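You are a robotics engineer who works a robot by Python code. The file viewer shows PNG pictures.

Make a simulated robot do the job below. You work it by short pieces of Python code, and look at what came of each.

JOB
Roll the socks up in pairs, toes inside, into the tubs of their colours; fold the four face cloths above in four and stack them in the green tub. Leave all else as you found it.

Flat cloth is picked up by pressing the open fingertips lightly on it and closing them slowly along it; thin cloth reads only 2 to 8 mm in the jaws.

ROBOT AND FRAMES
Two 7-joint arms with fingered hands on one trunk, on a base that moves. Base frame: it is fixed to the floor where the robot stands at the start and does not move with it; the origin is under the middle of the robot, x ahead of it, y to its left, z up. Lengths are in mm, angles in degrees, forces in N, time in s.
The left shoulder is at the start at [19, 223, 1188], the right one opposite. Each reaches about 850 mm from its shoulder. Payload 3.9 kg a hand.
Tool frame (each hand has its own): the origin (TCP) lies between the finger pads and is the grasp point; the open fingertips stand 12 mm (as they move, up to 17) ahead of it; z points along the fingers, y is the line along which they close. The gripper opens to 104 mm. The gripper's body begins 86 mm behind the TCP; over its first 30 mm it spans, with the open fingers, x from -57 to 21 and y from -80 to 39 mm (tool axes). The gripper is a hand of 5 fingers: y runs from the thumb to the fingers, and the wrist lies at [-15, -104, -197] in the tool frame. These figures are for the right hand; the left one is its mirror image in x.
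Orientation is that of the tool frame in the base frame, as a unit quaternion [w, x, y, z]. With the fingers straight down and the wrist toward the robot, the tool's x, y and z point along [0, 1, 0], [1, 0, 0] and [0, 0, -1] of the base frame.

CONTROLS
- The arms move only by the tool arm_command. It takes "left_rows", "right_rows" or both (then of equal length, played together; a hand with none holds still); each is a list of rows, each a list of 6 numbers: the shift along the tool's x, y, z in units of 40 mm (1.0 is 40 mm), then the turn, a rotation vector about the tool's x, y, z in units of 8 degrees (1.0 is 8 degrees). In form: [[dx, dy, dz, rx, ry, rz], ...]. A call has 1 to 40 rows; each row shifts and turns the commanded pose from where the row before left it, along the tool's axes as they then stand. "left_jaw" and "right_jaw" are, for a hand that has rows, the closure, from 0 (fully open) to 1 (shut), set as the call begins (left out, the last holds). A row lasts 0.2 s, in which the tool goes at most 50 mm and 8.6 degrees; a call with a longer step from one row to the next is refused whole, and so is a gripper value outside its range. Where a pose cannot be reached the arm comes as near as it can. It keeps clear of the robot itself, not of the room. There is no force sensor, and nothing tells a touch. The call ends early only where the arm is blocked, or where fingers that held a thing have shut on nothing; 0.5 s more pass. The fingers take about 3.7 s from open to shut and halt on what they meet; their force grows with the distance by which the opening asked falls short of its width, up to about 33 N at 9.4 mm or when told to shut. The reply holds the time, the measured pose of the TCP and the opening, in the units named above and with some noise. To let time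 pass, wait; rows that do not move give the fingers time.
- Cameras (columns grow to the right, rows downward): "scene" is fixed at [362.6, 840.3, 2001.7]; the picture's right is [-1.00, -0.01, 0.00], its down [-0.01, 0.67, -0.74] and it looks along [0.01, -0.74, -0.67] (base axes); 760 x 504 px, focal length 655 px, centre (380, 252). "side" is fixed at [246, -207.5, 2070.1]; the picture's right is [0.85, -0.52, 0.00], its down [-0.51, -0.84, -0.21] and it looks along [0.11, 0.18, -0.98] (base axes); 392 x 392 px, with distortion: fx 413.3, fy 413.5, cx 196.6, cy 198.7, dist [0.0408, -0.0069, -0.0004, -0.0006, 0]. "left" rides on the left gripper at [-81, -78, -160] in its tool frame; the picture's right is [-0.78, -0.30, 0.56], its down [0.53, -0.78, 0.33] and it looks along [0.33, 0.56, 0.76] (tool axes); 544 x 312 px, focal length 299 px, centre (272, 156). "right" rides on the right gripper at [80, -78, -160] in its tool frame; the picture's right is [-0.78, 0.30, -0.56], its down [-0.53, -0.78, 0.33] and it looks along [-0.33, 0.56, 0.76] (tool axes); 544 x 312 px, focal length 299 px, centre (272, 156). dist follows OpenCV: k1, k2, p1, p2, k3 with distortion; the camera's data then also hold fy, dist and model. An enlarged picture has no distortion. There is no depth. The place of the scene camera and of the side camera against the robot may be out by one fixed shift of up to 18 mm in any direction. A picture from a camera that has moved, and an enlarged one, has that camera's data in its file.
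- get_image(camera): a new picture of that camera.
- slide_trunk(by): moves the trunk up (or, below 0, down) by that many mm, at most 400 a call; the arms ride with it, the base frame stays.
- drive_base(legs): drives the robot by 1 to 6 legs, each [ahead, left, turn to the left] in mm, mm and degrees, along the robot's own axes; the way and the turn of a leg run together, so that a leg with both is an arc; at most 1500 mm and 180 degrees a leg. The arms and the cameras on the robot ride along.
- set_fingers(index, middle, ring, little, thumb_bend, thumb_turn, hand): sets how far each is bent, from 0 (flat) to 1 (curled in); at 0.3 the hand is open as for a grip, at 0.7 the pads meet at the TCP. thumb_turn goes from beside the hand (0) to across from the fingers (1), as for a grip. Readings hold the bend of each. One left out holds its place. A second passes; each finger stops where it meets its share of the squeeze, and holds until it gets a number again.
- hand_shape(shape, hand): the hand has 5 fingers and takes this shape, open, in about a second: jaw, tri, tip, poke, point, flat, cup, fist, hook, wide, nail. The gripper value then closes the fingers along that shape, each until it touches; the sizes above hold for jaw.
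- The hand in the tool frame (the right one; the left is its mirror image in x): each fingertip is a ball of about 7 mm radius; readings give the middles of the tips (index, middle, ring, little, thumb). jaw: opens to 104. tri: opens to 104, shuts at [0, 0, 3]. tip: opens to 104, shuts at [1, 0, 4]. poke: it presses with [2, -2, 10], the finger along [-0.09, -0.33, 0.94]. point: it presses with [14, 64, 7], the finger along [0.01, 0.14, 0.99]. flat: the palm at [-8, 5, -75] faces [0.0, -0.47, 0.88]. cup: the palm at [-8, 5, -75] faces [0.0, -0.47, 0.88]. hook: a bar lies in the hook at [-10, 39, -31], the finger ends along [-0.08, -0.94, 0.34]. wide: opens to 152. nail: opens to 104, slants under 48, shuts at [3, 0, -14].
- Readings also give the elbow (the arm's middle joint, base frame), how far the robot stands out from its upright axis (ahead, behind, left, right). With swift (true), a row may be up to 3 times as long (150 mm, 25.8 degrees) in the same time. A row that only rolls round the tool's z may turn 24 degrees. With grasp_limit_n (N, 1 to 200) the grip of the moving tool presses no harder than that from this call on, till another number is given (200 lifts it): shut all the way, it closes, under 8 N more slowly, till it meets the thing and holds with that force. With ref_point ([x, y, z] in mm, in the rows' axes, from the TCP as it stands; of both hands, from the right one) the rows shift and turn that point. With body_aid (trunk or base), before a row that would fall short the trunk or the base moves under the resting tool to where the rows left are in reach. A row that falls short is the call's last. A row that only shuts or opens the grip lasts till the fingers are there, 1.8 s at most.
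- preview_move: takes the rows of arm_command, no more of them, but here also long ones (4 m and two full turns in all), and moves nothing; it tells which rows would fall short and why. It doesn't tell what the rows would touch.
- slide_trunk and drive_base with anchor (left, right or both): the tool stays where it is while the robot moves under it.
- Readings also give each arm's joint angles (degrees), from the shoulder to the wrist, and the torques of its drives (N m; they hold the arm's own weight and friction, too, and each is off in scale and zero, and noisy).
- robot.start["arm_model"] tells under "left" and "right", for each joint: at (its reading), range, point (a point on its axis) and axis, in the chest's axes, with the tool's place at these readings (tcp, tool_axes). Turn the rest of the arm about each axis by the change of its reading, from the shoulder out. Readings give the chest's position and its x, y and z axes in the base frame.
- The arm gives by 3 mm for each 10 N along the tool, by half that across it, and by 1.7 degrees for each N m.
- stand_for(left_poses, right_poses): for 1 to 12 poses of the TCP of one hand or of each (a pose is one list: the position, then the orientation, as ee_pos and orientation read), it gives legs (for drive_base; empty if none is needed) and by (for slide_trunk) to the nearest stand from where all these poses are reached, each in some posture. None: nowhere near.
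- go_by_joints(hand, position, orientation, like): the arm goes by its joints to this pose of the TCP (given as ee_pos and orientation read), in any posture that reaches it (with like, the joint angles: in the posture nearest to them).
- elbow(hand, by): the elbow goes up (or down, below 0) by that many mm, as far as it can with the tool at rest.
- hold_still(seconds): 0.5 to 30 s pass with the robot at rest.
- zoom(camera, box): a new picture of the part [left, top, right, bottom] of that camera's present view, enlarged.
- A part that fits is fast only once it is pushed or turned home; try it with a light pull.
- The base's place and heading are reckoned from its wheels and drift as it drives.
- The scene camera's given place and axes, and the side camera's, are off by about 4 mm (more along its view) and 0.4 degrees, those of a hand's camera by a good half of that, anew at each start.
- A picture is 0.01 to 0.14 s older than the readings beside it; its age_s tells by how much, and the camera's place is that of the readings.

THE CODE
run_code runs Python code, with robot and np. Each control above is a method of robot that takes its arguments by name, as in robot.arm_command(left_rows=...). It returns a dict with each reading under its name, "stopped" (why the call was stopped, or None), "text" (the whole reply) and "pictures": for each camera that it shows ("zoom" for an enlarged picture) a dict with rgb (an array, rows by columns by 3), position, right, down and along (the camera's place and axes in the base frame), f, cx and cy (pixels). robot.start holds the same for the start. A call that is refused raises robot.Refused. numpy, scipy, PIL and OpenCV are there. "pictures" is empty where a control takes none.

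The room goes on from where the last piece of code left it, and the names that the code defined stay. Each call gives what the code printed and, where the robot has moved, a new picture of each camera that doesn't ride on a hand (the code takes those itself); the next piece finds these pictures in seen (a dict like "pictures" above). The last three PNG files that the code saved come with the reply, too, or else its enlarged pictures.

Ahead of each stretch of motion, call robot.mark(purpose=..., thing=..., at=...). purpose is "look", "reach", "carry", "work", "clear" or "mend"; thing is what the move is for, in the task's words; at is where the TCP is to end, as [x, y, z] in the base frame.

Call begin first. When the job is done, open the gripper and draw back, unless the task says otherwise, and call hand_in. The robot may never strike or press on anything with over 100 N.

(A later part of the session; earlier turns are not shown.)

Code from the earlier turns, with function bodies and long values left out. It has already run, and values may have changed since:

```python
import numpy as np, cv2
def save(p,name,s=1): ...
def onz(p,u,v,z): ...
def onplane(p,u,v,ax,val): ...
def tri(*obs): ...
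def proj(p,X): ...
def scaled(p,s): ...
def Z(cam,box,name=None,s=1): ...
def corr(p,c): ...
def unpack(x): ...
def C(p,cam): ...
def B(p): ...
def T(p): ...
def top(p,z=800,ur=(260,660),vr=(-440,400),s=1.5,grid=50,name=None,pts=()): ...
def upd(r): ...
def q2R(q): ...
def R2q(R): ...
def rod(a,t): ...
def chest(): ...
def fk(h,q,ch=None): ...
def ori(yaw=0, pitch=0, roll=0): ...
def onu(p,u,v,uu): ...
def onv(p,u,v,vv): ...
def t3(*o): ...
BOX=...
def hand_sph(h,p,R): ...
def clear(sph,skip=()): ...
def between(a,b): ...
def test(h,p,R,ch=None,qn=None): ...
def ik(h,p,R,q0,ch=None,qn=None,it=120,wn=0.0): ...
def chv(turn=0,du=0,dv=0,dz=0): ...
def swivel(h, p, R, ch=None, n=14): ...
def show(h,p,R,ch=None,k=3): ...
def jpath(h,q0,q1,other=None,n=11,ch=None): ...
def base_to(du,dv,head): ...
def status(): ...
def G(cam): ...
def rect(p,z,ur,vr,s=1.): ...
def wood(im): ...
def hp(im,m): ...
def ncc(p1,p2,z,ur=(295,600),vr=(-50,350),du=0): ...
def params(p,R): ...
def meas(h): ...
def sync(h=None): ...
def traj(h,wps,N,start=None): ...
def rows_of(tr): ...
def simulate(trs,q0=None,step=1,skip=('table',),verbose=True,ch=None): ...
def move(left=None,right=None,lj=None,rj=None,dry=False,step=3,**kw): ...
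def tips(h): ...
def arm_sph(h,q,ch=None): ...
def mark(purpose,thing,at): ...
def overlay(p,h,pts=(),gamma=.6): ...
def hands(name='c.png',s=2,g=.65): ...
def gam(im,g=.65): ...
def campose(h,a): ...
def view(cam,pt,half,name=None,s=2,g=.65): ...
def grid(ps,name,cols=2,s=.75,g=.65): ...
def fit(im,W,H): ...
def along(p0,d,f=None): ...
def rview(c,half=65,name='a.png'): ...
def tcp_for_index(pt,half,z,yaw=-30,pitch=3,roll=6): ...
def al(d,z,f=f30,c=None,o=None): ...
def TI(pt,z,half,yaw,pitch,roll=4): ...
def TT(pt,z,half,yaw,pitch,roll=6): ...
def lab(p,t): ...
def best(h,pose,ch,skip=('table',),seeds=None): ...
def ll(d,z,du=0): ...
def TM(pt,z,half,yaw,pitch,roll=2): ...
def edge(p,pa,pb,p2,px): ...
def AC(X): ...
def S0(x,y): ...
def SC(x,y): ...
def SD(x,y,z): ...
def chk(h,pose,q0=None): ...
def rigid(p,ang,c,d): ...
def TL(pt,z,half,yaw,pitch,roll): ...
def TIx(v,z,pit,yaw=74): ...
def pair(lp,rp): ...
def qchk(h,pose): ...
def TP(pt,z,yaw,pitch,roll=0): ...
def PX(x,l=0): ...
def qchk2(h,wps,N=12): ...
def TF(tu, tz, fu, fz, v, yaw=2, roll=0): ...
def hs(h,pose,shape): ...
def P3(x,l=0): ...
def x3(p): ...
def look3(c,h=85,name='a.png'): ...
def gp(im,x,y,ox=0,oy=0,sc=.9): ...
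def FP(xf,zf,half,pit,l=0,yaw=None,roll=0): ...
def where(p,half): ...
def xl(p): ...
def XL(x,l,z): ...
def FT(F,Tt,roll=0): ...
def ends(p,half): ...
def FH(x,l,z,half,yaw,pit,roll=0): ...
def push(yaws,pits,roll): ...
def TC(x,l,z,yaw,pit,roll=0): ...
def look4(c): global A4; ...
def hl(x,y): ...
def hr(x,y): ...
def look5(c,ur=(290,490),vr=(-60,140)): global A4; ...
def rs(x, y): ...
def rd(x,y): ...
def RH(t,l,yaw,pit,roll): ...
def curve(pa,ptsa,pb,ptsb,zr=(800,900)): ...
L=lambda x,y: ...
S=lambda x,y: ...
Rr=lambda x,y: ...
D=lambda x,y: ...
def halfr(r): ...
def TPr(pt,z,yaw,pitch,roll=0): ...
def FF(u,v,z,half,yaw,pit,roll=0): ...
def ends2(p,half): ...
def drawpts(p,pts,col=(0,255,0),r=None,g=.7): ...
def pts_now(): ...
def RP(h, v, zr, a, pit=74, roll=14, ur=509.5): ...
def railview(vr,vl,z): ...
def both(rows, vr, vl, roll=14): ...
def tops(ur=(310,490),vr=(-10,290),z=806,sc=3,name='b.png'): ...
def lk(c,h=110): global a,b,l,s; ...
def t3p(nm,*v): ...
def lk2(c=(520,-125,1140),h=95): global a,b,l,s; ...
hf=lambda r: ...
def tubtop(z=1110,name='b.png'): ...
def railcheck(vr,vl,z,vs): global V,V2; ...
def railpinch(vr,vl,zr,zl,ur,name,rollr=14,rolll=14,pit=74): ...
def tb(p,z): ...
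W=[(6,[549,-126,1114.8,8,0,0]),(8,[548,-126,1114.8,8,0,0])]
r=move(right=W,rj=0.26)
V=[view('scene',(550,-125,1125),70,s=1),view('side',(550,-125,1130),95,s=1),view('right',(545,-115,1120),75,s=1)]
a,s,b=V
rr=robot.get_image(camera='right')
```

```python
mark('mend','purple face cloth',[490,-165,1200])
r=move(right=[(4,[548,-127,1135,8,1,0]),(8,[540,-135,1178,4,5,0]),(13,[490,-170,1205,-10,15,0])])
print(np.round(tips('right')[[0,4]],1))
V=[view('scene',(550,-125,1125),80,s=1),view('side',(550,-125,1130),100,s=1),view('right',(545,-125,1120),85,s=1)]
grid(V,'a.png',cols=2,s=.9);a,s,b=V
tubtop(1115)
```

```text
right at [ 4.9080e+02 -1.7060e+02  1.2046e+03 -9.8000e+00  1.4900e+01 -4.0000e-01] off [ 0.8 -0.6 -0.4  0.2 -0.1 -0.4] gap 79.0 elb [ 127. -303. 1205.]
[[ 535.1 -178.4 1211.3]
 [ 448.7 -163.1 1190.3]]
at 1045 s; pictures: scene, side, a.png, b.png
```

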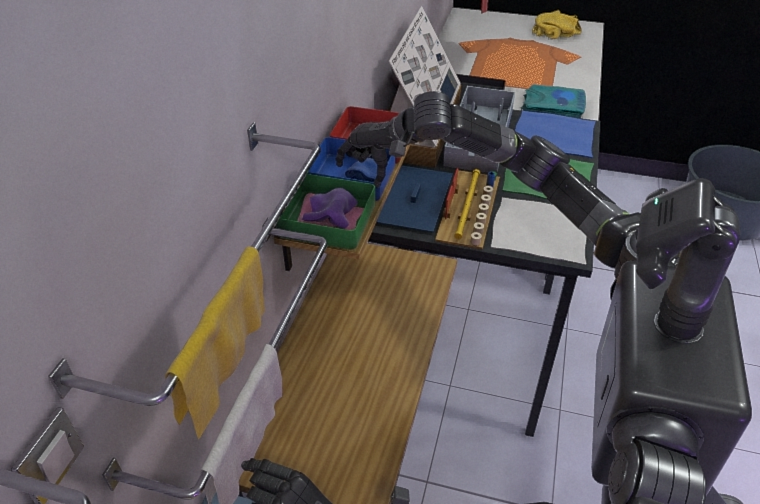

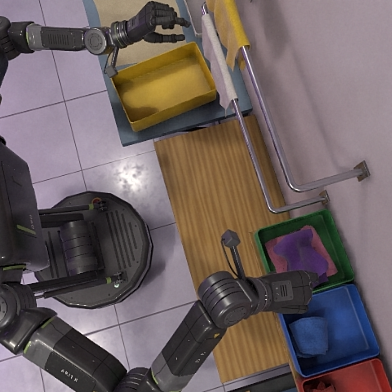

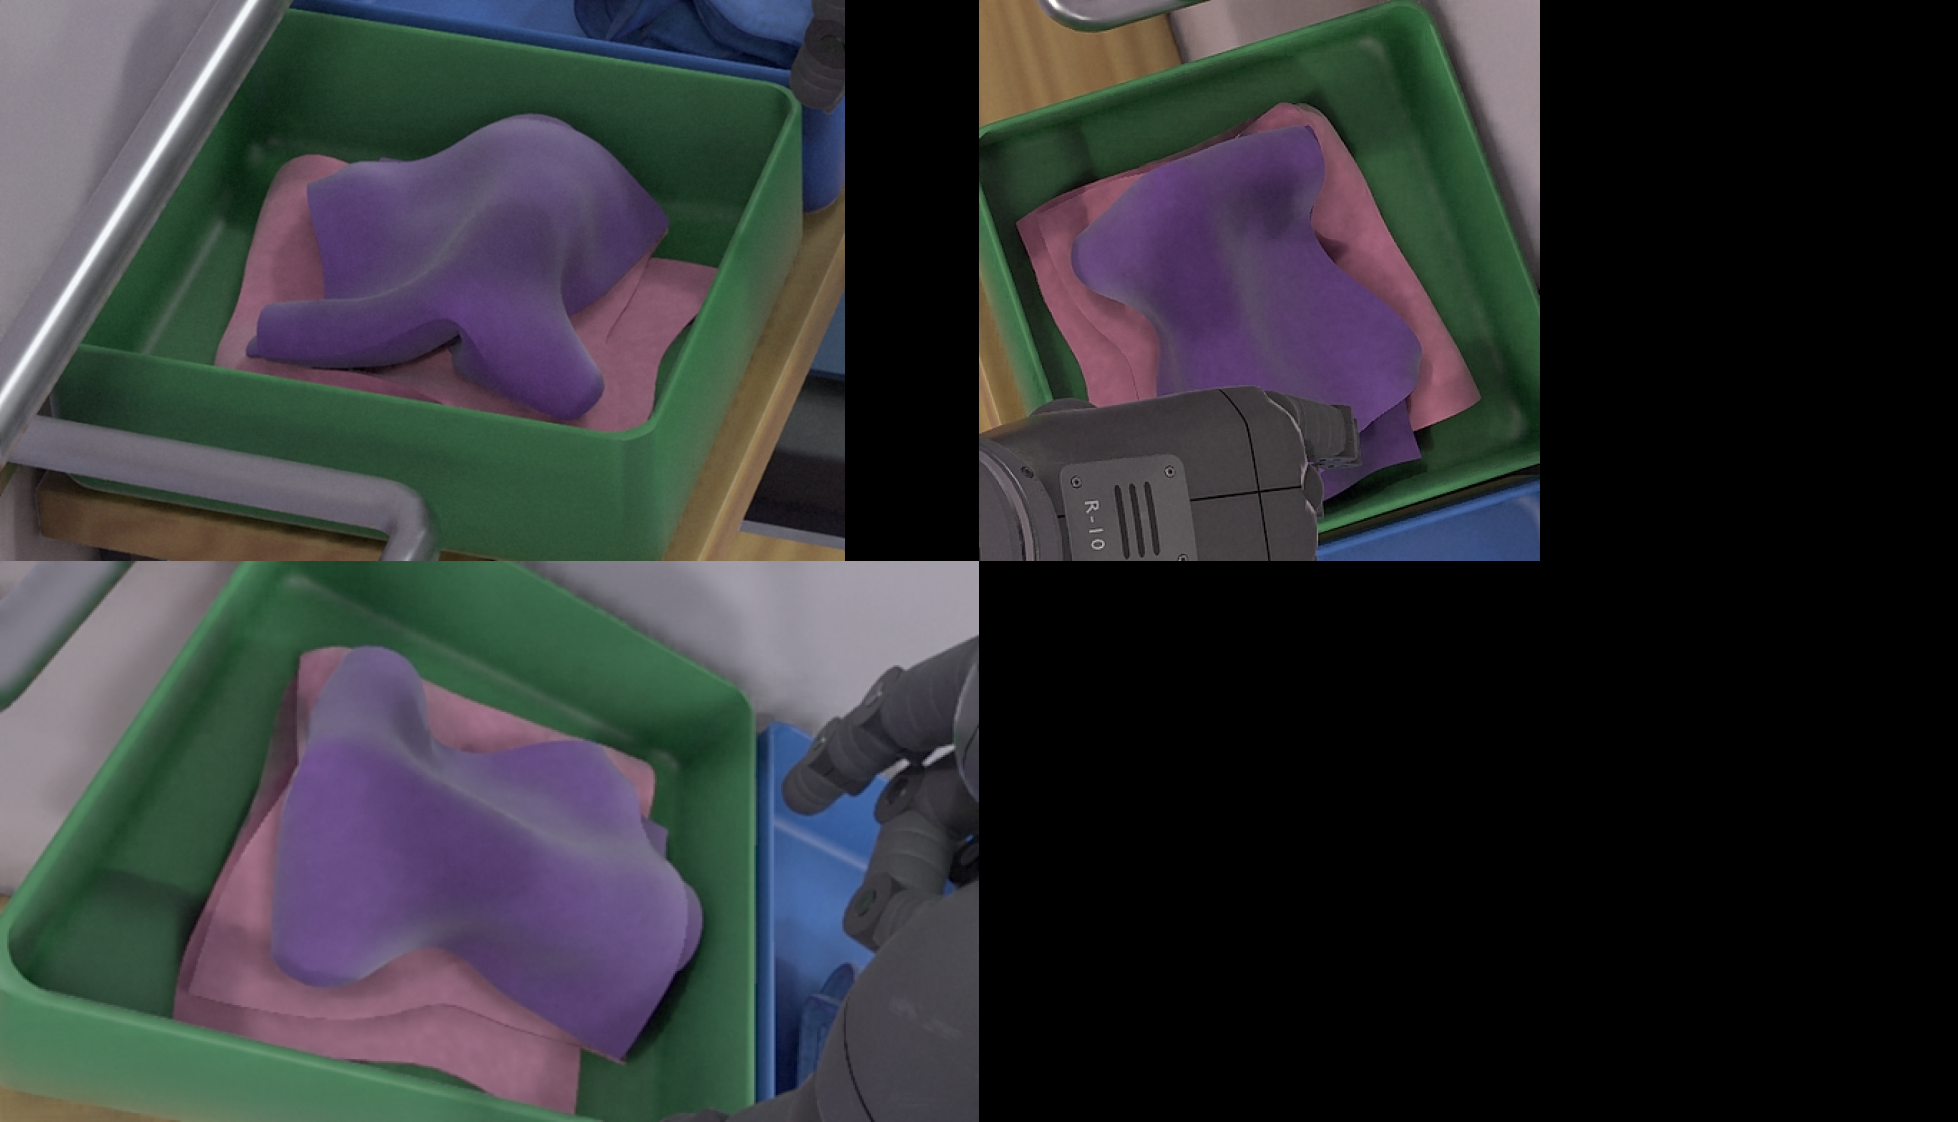

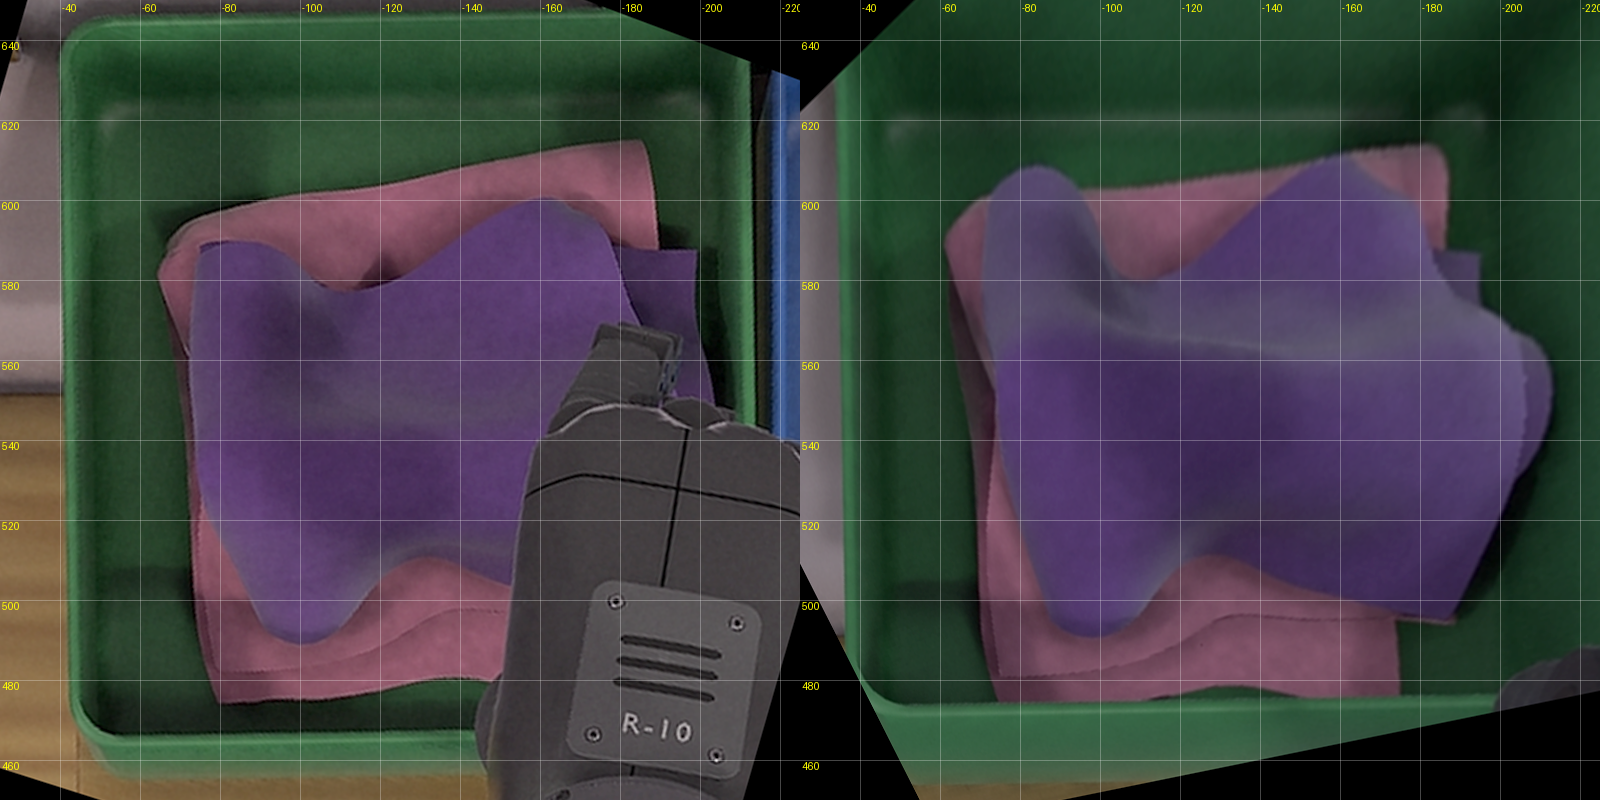

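```python
V=[view('scene',(505,-100,1120),36,s=1),view('side',(505,-100,1120),40,s=1),view('right',(505,-100,1120),32,s=1),view('right',(505,-100,1120),32,s=1)]
grid(V[:3],'a.png',cols=2,s=.9);a,s,l,b=V
```

```text
at 1045 s; pictures: a.png
```

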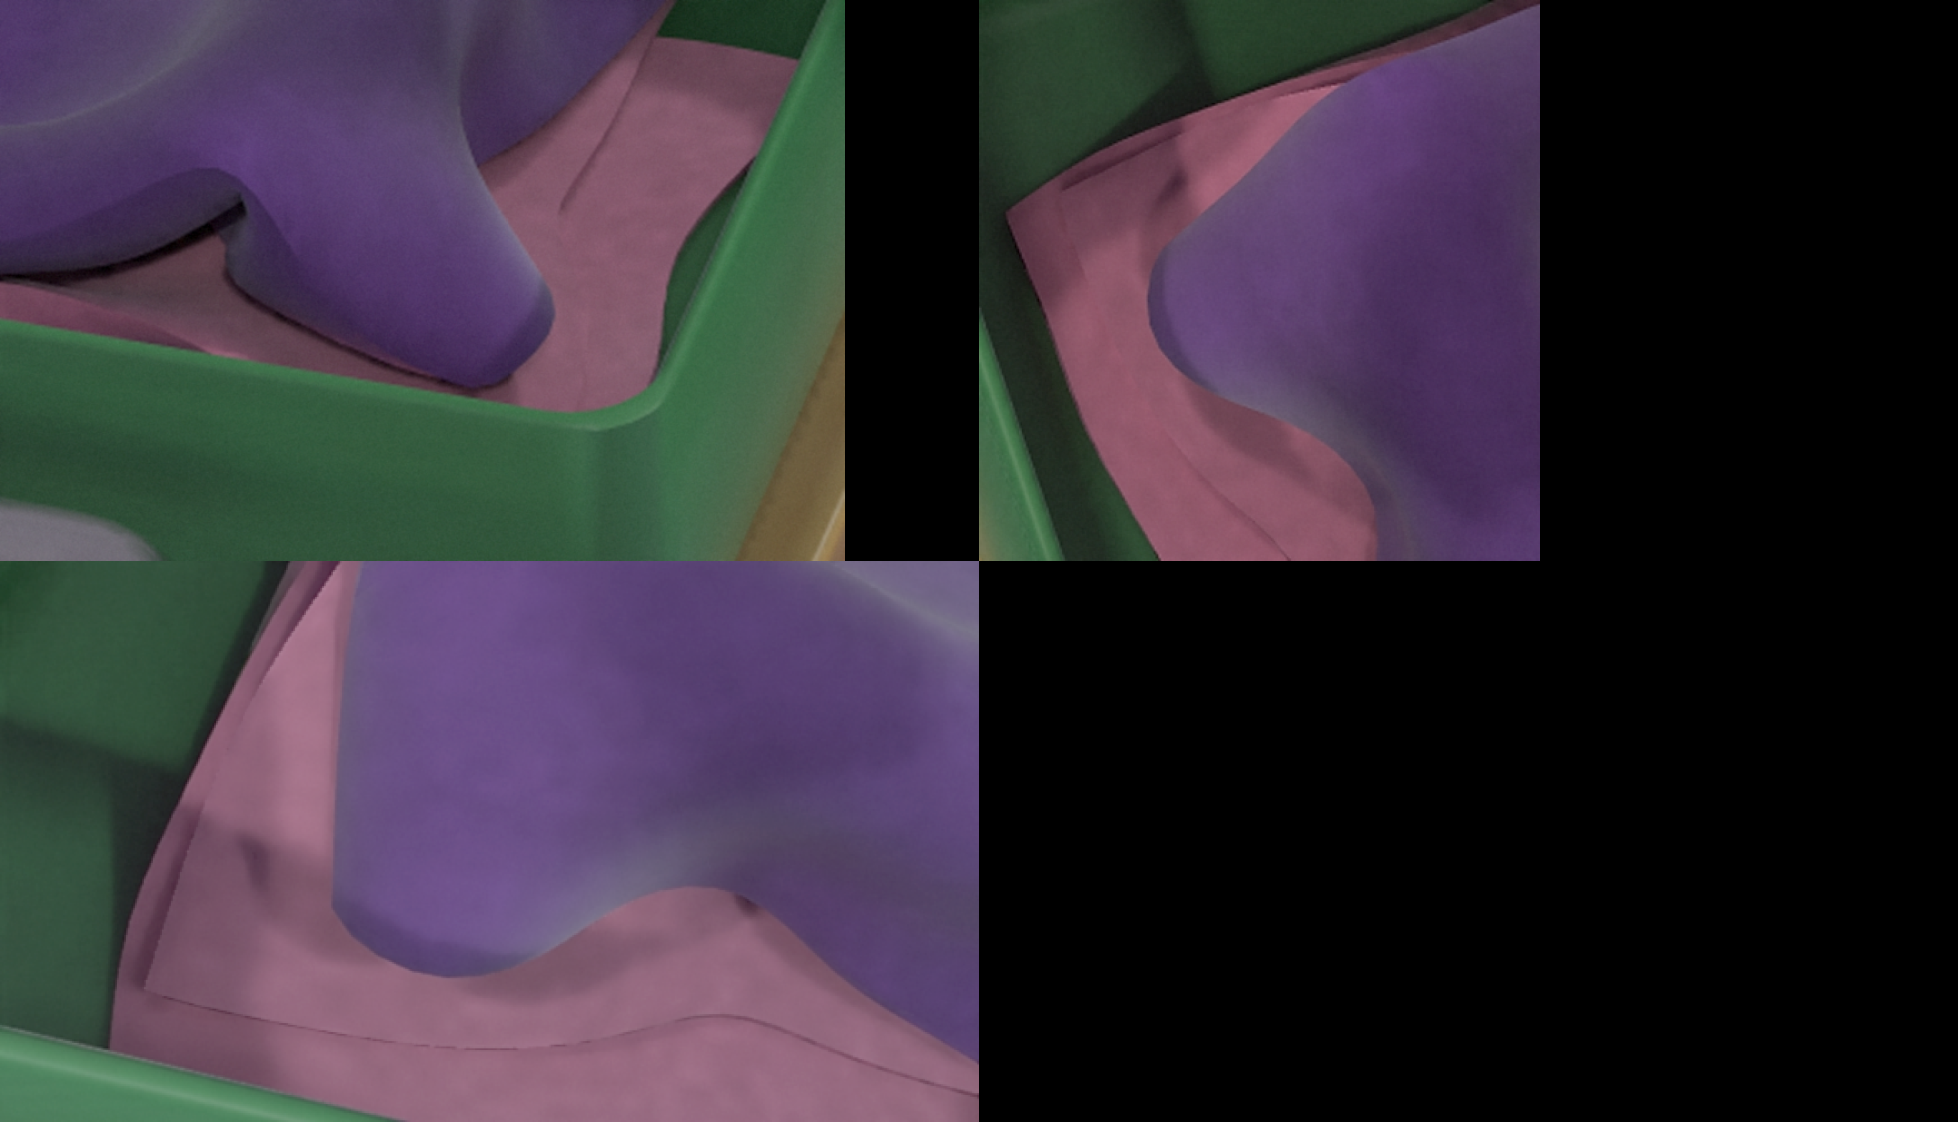

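```python
L2=lambda x,y:(l,x/1.8,(y-561)/1.8)
t3p('loop front',S(552,310),D(1148,298),L2(450,972))
t3p('loop left',S(490,385),D(1165,247),L2(333,905))
t3p('notch',D(1375,500),L2(700,887))
W=[(5,[495,-150,1200,18,8,0]),(12,[503,-108,1178,68,2,0]),(16,[504,-99,1160,84,0,0]),(20,[504,-99,1127,85,0,0])]
trs=move(right=W,dry=True,step=4)
```

```text
loop front [ 488.  -98. 1123.] [0.4, 1.7, 1.9]
loop left [ 494.  -89. 1116.] [0.4, 1.2, 1.4]
notch [ 516. -129. 1103.] [2.6, 2.6]
max step 11.0 7.9
 0 r [ 93  52 -58  90  54 -84  40] e0 [(60, 'tubs', 'thm'), (92, 'wall', 'fm')] | (543, 'cam', 'cam')
 4 r [ 93  50 -55  79  71 -80  14] e0 [(61, 'tubs', 'thm'), (80, 'wall', 'lit')] | (559, 'up', 'up')
 8 r [ 94  42 -53  61  88 -86 -22] e0 [(55, 'tubs', 'thm'), (61, 'wall', 'lit')] | (547, 'up', 'up')
12 r [100  29 -53  34  95 -98 -56] e0 [(43, 'tubs', 'thm'), (61, 'wall', 'lit')] | (526, 'up', 'up')
16 r [ 103   20  -54   16   93 -106  -78] e7 [(26, 'tubs', 'fm'), (41, 'lowrail', 'fm')] | (510, 'up', 'up')
20 r [ 102   17  -54    7   91 -105  -86] e0 [(-6, 'tubs', 'fm'), (18, 'lowrail', 'fm')] | (503, 'up', 'up')
right hand would fall short: row 15 (row 15: the arm is stretched; short by 5.0 mm and 3.0 degrees; another posture of the arm reaches the last pose; with body_aid the robot looks for a place from which the rows are in reach)
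right fingertips at the last pose, as now bent (base frame): [[477.0, -187.0, 1123.0], [468.0, -236.0, 1174.0], [482.0, -245.0, 1182.0], [492.0, -250.0, 1189.0], [445.0, -273.0, 1124.0]]
at 1045 s; pictures: scene, side
```

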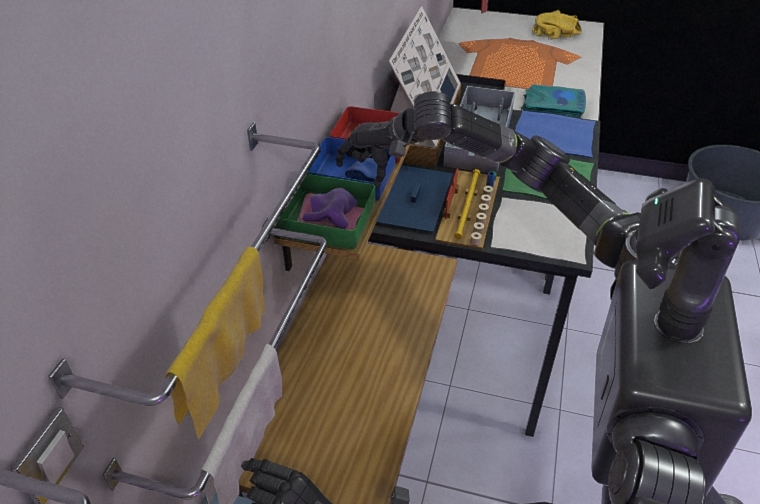

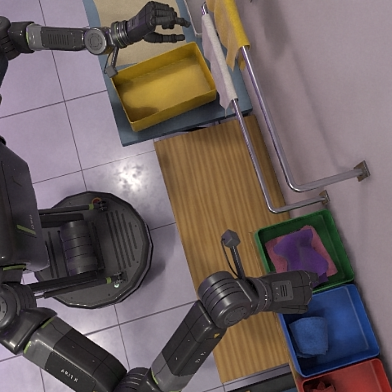

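```python
print(list(BOX.keys()))
W=[(4,[490,-150,1195,-26,15,4]),(9,[503,-106,1175,-52,14,10]),(12,[508,-98,1152,-59,12,12]),(16,[508,-98,1128,-60,12,12])]
tr=traj('right',W,16);q=simulate({'right':tr},step=2,skip=('table','tubs'))
WU=[(4,[516,-105,1160,-54,22,16]),(9,[540,-126,1210,-46,38,22]),(14,[568,-152,1255,-42,48,24])]
tr2=traj('right',WU,14,start=W[-1][1]);q2=simulate({'right':tr2},q0=q,step=2,skip=('table','tubs'))
print(ends2(W[-1][1],25))
```

```text
['wall', 'table', 'shelf', 'tubs', 'lowcloth', 'lowrail', 'upcloth', 'uprail', 'ltable', 'rtable', 'tray', 'bracket']
 0 r [ 93  52 -58  90  54 -84  40] e0 [(92, 'wall', 'fm'), (106, 'uprail', 'cam')] | (543, 'cam', 'cam')
 2 r [ 93  50 -59  91  51 -87  47] e0 [(93, 'uprail', 'cam'), (93, 'wall', 'fm')] | (533, 'cam', 'cam')
 4 r [ 93  47 -60  93  45 -93  58] e0 [(70, 'upcloth', 'cam'), (73, 'uprail', 'cam')] | (512, 'fm', 'cam')
 6 r [  93   42  -62   92   40 -100   70] e0 [(40, 'upcloth', 'cam'), (50, 'uprail', 'cam')] | (486, 'fm', 'cam')
 8 r [  93   36  -64   88   35 -107   80] e0 [(11, 'upcloth', 'cam'), (32, 'uprail', 'cam')] | (462, 'fm', 'cam')
10 r [  92   33  -65   85   33 -110   87] e0 [(-7, 'upcloth', 'cam'), (29, 'uprail', 'cam')] | (453, 'fm', 'cam')
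12 r [  91   31  -65   84   32 -111   91] e0 [(-18, 'upcloth', 'cam'), (33, 'uprail', 'cam')] | (450, 'fm', 'cam')
14 r [  89   31  -66   85   31 -111   93] e0 [(-20, 'upcloth', 'cam'), (28, 'lowrail', 'thm')] | (446, 'fm', 'cam')
16 r [  88   32  -66   85   31 -111   94] e0 [(-20, 'upcloth', 'cam'), (27, 'lowrail', 'thm')] | (444, 'fm', 'cam')
 0 r [  88   32  -66   85   31 -111   94] e0 [(-20, 'upcloth', 'cam'), (27, 'lowrail', 'thm')] | (444, 'fm', 'cam')
 2 r [  89   33  -67   88   29 -109   93] e0 [(-8, 'upcloth', 'cam'), (30, 'lowrail', 'thm')] | (441, 'fm', 'cam')
 4 r [  89   36  -68   92   25 -104   91] e0 [(12, 'upcloth', 'cam'), (39, 'lowrail', 'thm')] | (439, 'fm', 'cam')
 6 r [ 90  39 -69  96  21 -98  90] e0 [(29, 'upcloth', 'cam'), (50, 'lowrail', 'thm')] | (442, 'fm', 'cam')
 8 r [ 90  43 -70  98  17 -90  88] e0 [(43, 'upcloth', 'cam'), (65, 'lowrail', 'thm')] | (452, 'fm', 'cam')
10 r [ 90  45 -70  98  14 -83  87] e0 [(47, 'upcloth', 'cam'), (70, 'uprail', 'cam')] | (464, 'fm', 'cam')
12 r [ 91  47 -70  95  11 -76  85] e0 [(46, 'upcloth', 'cam'), (59, 'wall', 'fm')] | (481, 'fm', 'cam')
14 r [ 91  47 -70  94  10 -72  85] e0 [(46, 'upcloth', 'cam'), (53, 'wall', 'fm')] | (490, 'fm', 'cam')
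[array([ 521., -119., 1130.]), array([ 497.,  -77., 1120.])]
at 1045 s; pictures: none, as the robot has not moved
```

```python
BOX['upcloth']=([BOX['upcloth'][0][0],265,BOX['upcloth'][0][2]],BOX['upcloth'][1]);BOX['lowcloth']=([BOX['lowcloth'][0][0],265,BOX['lowcloth'][0][2]],BOX['lowcloth'][1])
print(BOX)
for yw,pt,rl in[(-50,10,10),(-50,12,5),(-55,12,5),(-50,10,0),(-55,14,0)]:
    W=[(4,[490,-150,1195,-24,15,rl*.3]),(9,[503,-106,1175,yw+6,pt+2,rl*.8]),(12,[509,-98,1152,yw+1,pt,rl]),(16,[509,-98,1128,yw,pt,rl])]
    tr=traj('right',W,16);q=simulate({'right':tr},verbose=False)
    print(yw,pt,rl,q['right'].round(),clear(arm_sph('right',q['right']),('table','tubs'))[:3],ends2(W[-1][1],25))
```

```text
{'wall': ([631, -2000, 0], [900, 2000, 3000]), 'table': ([289, -407, 760], [637, 355, 799.0]), 'shelf': ([447, -540, 1074], [637, -43, 1096]), 'tubs': ([452, -530, 1094], [630, -48, 1157]), 'lowcloth': ([492, 265, 1018], [525, 515, 1152]), 'lowrail': ([500, -24, 1132], [637, -4, 1150]), 'upcloth': ([490, 265, 1234], [525, 517, 1375]), 'uprail': ([500, -24, 1354], [637, -4, 1372]), 'ltable': ([190, 376, 790], [637, 1200, 835]), 'rtable': ([0, -1100, 760], [637, -446, 830]), 'tray': ([228, 392, 830], [520, 600, 903]), 'bracket': ([470, -102, 1066], [637, -78, 1076])}
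-50 10 10 [  88.   35.  -65.   86.   35. -105.   86.] [(36, 'lowrail', 'thm'), (45, 'shelf', 'thm'), (49, 'uprail', 'cam')] [array([ 526., -117., 1129.]), array([ 494.,  -79., 1120.])]
-50 12 5 [  90.   32.  -67.   84.   33. -108.   83.] [(33, 'lowrail', 'thm'), (44, 'shelf', 'thm'), (62, 'uprail', 'cam')] [array([ 525., -117., 1130.]), array([ 494.,  -80., 1120.])]
-55 12 5 [  90.   30.  -68.   81.   32. -111.   86.] [(27, 'lowrail', 'thm'), (44, 'shelf', 'thm'), (61, 'uprail', 'cam')] [array([ 524., -118., 1130.]), array([ 496.,  -78., 1120.])]
-50 10 0 [  91.   29.  -68.   78.   35. -110.   79.] [(30, 'lowrail', 'thm'), (46, 'shelf', 'thm'), (59, 'uprail', 'wrist')] [array([ 525., -117., 1129.]), array([ 494.,  -80., 1120.])]
-55 14 0 [  92.   28.  -72.   78.   32. -113.   84.] [(24, 'lowrail', 'thm'), (42, 'shelf', 'thm'), (65, 'uprail', 'wrist')] [array([ 523., -119., 1131.]), array([ 496.,  -79., 1119.])]
at 1045 s; pictures: none, as the robot has not moved
```

```python
BOX['lrail2']=([502,-20,1132],[517,540,1147]);BOX['urail2']=([501,-20,1353],[516,540,1367])
W=[(4,[490,-150,1195,-24,15,3]),(9,[504,-106,1175,-44,12,8]),(13,[510,-98,1150,-50,10,10])]
trs=move(right=W,dry=True,step=3)
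mark('mend','purple face cloth',[510,-98,1128])
r=move(right=W,rj=0.65)
print(np.round(tips('right'),1))
V=[view('scene',(515,-100,1135),50,s=1),view('side',(520,-110,1130),70,s=1),view('right',(510,-100,1125),50,s=1)]
grid(V,'a.png',cols=2,s=.9)
```

```text
max step 12.0 4.5
 0 r [ 93  52 -58  90  54 -84  40] e0 [(60, 'tubs', 'thm'), (92, 'wall', 'fm')] | (543, 'cam', 'cam')
 3 r [ 93  49 -60  92  48 -90  51] e0 [(53, 'tubs', 'thm'), (84, 'uprail', 'cam')] | (523, 'fm', 'cam')
 6 r [ 93  43 -62  91  42 -98  66] e0 [(42, 'tubs', 'thm'), (55, 'uprail', 'cam')] | (487, 'fm', 'cam')
 9 r [  93   36  -64   87   38 -105   77] e0 [(24, 'urail2', 'cam'), (29, 'tubs', 'thm')] | (462, 'fm', 'cam')
12 r [  91   34  -64   85   36 -106   83] e0 [(9, 'tubs', 'thm'), (21, 'urail2', 'cam')] | (455, 'fm', 'cam')
13 r [  91   34  -64   85   36 -106   84] e0 [(6, 'tubs', 'thm'), (22, 'urail2', 'cam')] | (455, 'fm', 'cam')
every row is in reach
right fingertips at the last pose, as now bent (base frame): [[486.0, -271.0, 1154.0], [447.0, -227.0, 1193.0], [430.0, -230.0, 1198.0], [417.0, -233.0, 1202.0], [449.0, -189.0, 1139.0]]
right at [ 510.8  -99.7 1149.9  -49.7   10.     9.7] off [ 0.8 -1.7 -0.1  0.3  0.  -0.3] gap 36.2 elb [ 193. -225. 1194.]
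[[ 527.  -118.6 1150. ]
 [ 490.7 -101.7 1193.8]
 [ 475.1 -109.7 1198.6]
 [ 463.6 -116.9 1202. ]
 [ 495.2  -80.4 1143.2]]
at 1049 s; pictures: scene, side, a.png
```

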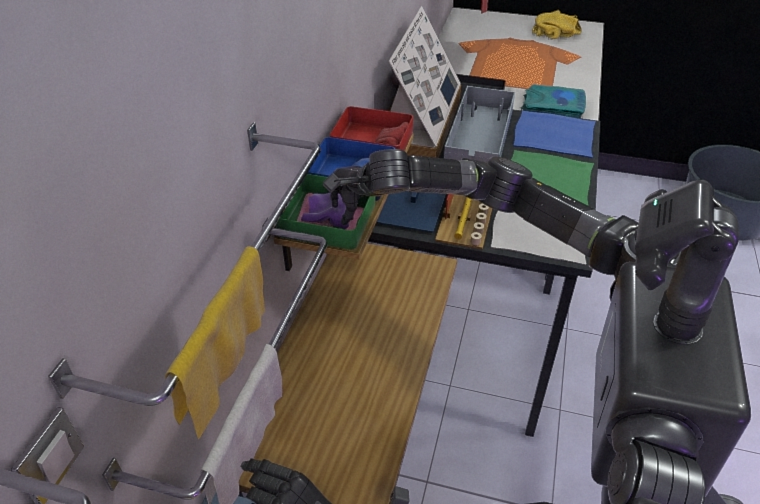

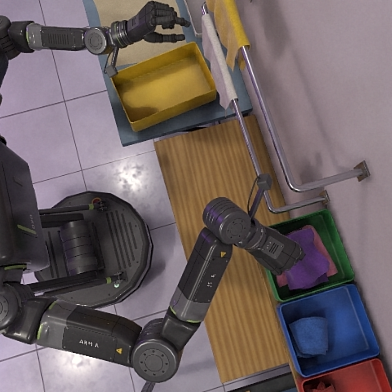

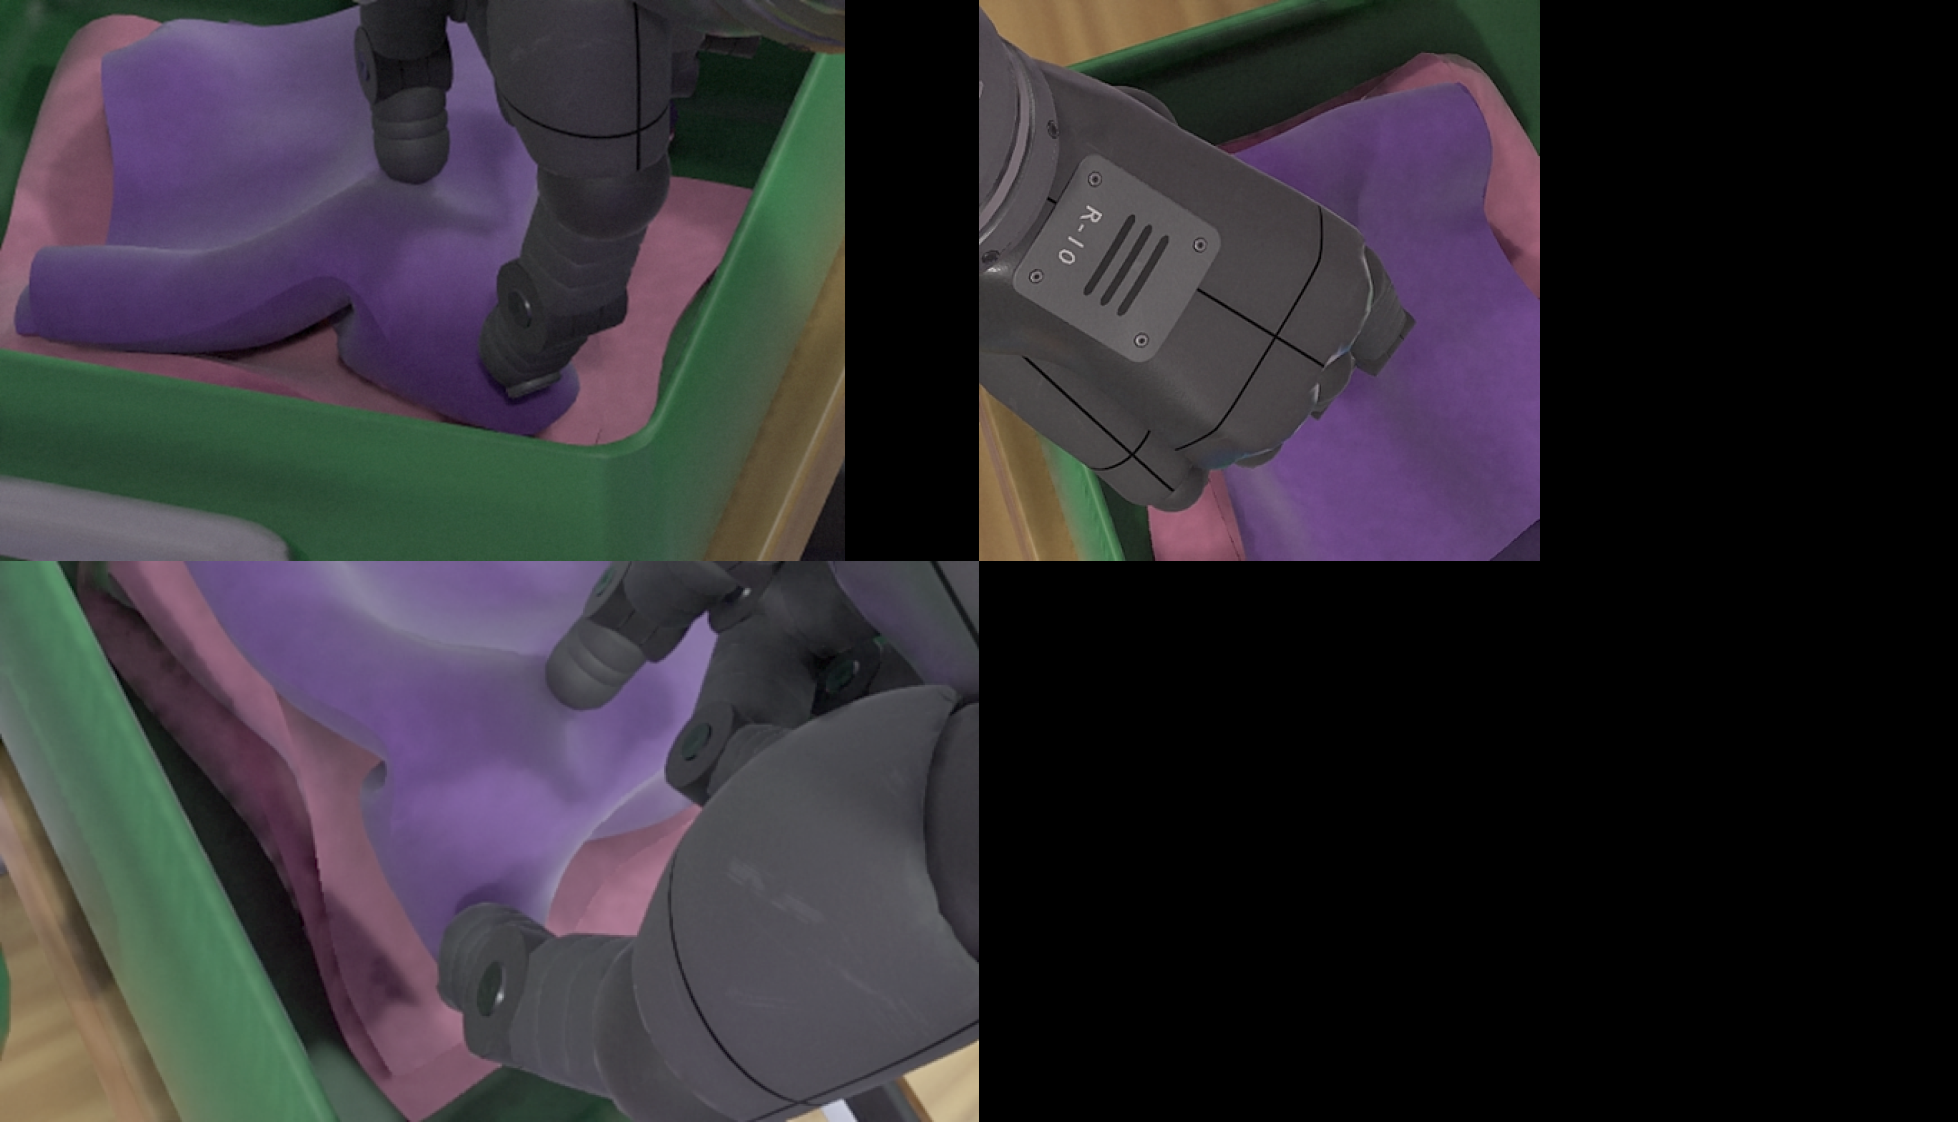

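```python
r=move(right=[(5,[509,-95,1128,-50,10,10])])
print(np.round(tips('right')[[0,4]],1))
V0=[view('scene',(515,-100,1130),50,s=1),view('right',(510,-100,1125),50,s=1)]
r=move(right=[(10,[507,-94,1128,-50,10,10])],rj=1,grasp_limit_n=6)
print(np.round(tips('right')[[0,4]],1))
V=V0+[view('scene',(515,-100,1130),50,s=1),view('right',(510,-100,1125),50,s=1)]
grid(V,'a.png',cols=2,s=.9)
```

```text
right at [ 510.   -96.1 1128.3  -49.7   10.     9.7] off [ 1.  -1.1  0.3  0.3  0.  -0.3] gap 36.5 elb [ 192. -226. 1181.]
[[ 526.2 -115.  1128.4]
 [ 494.4  -76.7 1121.6]]
right at [ 507.9  -94.8 1128.4  -49.7   10.     9.6] off [ 0.9 -0.8  0.4  0.3  0.  -0.4] gap 0.0 elb [ 192. -226. 1181.]
[[ 512.1  -94.9 1125.2]
 [ 501.5  -86.3 1121.6]]
at 1054 s; pictures: scene, side, a.png
```

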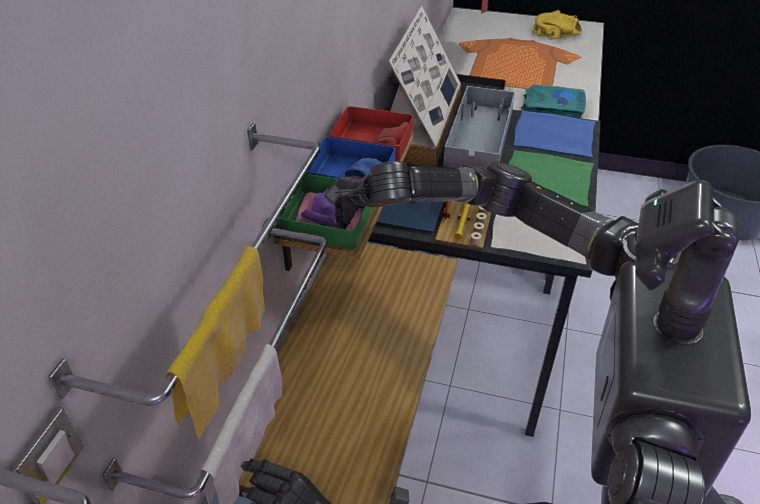

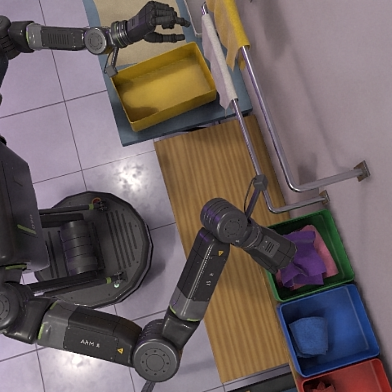

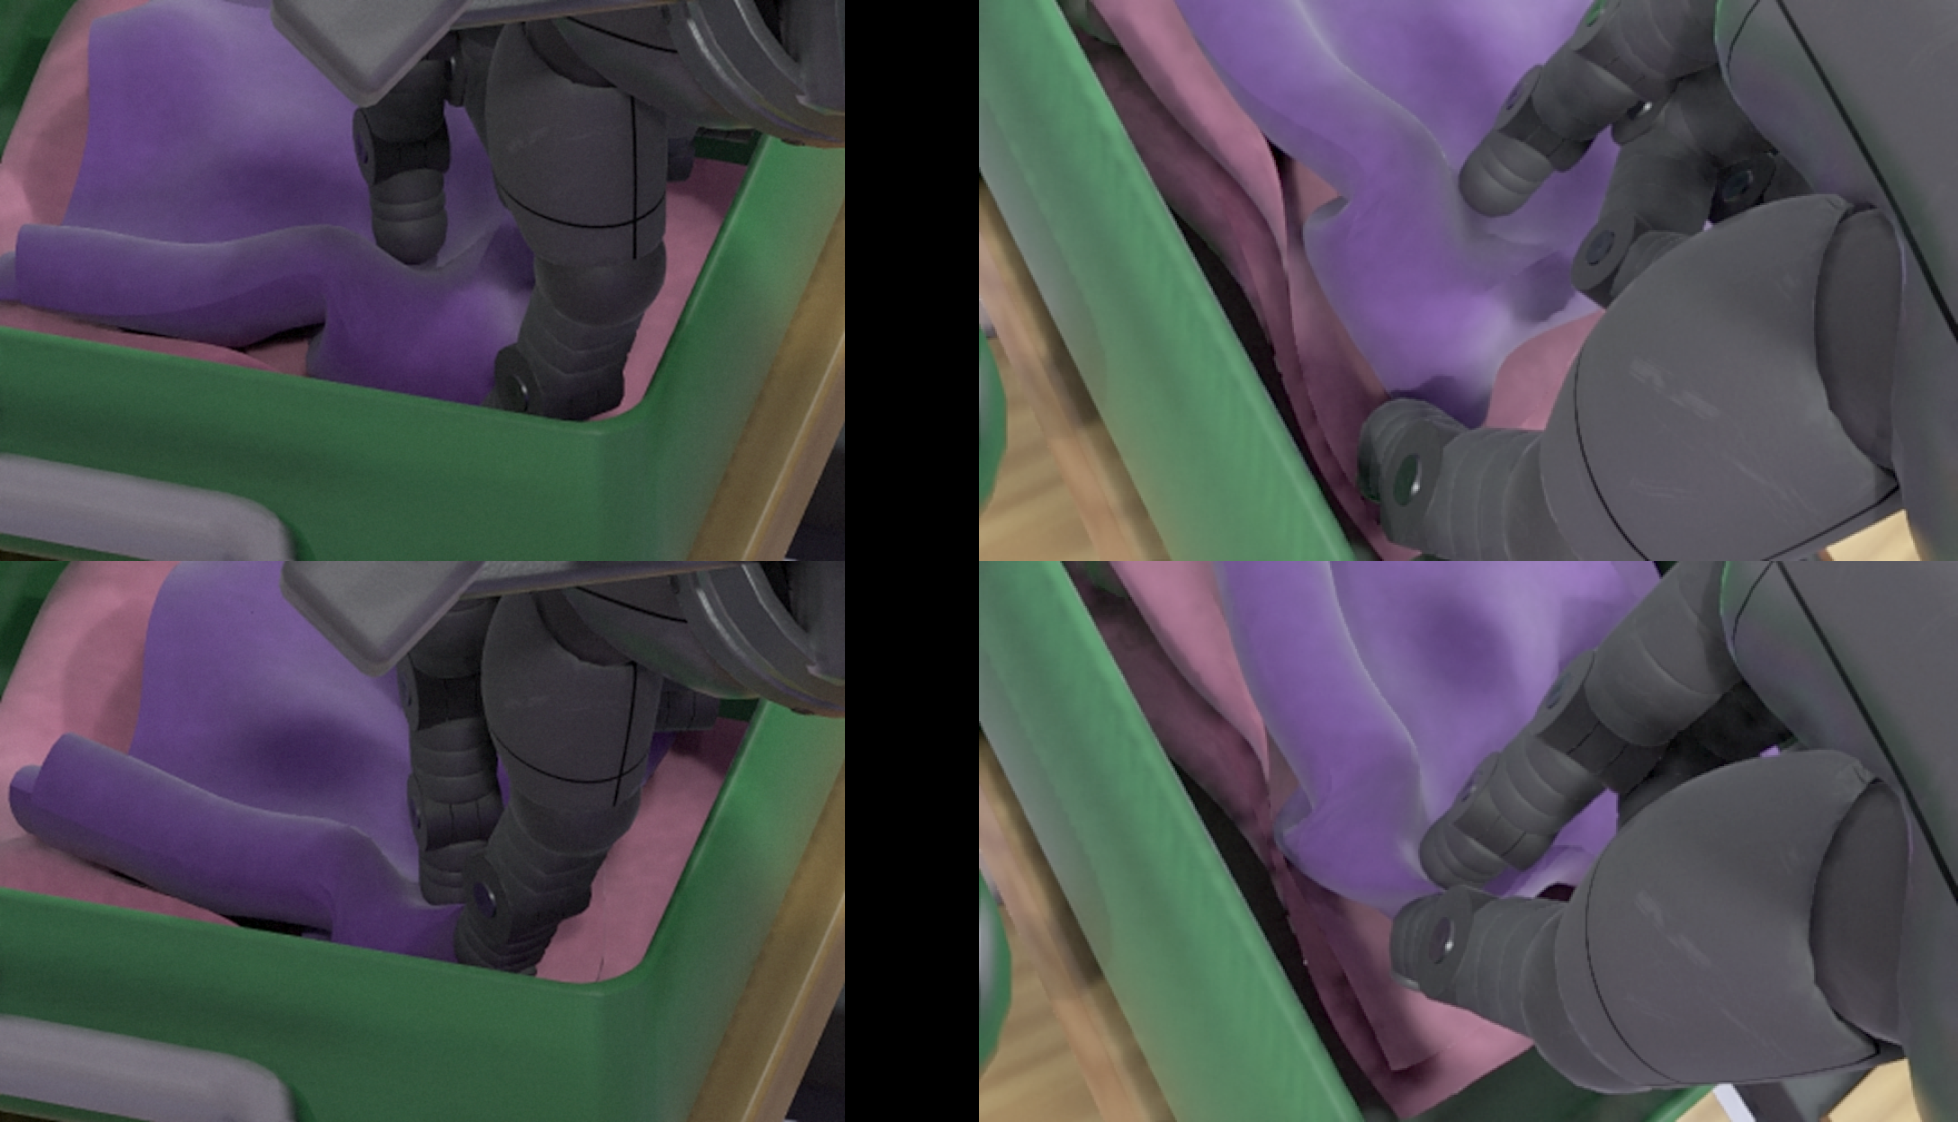

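```python
r=move(right=[(5,[510,-97,1150,-49,15,11])])
print(np.round(tips('right')[[0,4]],1))
V=[view('scene',(530,-110,1130),65,s=1),view('side',(540,-120,1130),90,s=1),view('right',(520,-105,1125),60,s=1),view('right',(505,-92,1130),30,s=1)]
grid(V,'a.png',cols=2,s=.9);a,s,l,b=V
```

```text
right at [ 510.8  -98.  1150.3  -49.2   15.    10.8] off [ 0.8 -1.   0.3 -0.2 -0.  -0.2] gap 0.0 elb [ 190. -229. 1188.]
[[ 515.1  -98.1 1147.4]
 [ 505.4  -90.2 1143.8]]
at 1056 s; pictures: scene, side, a.png
```

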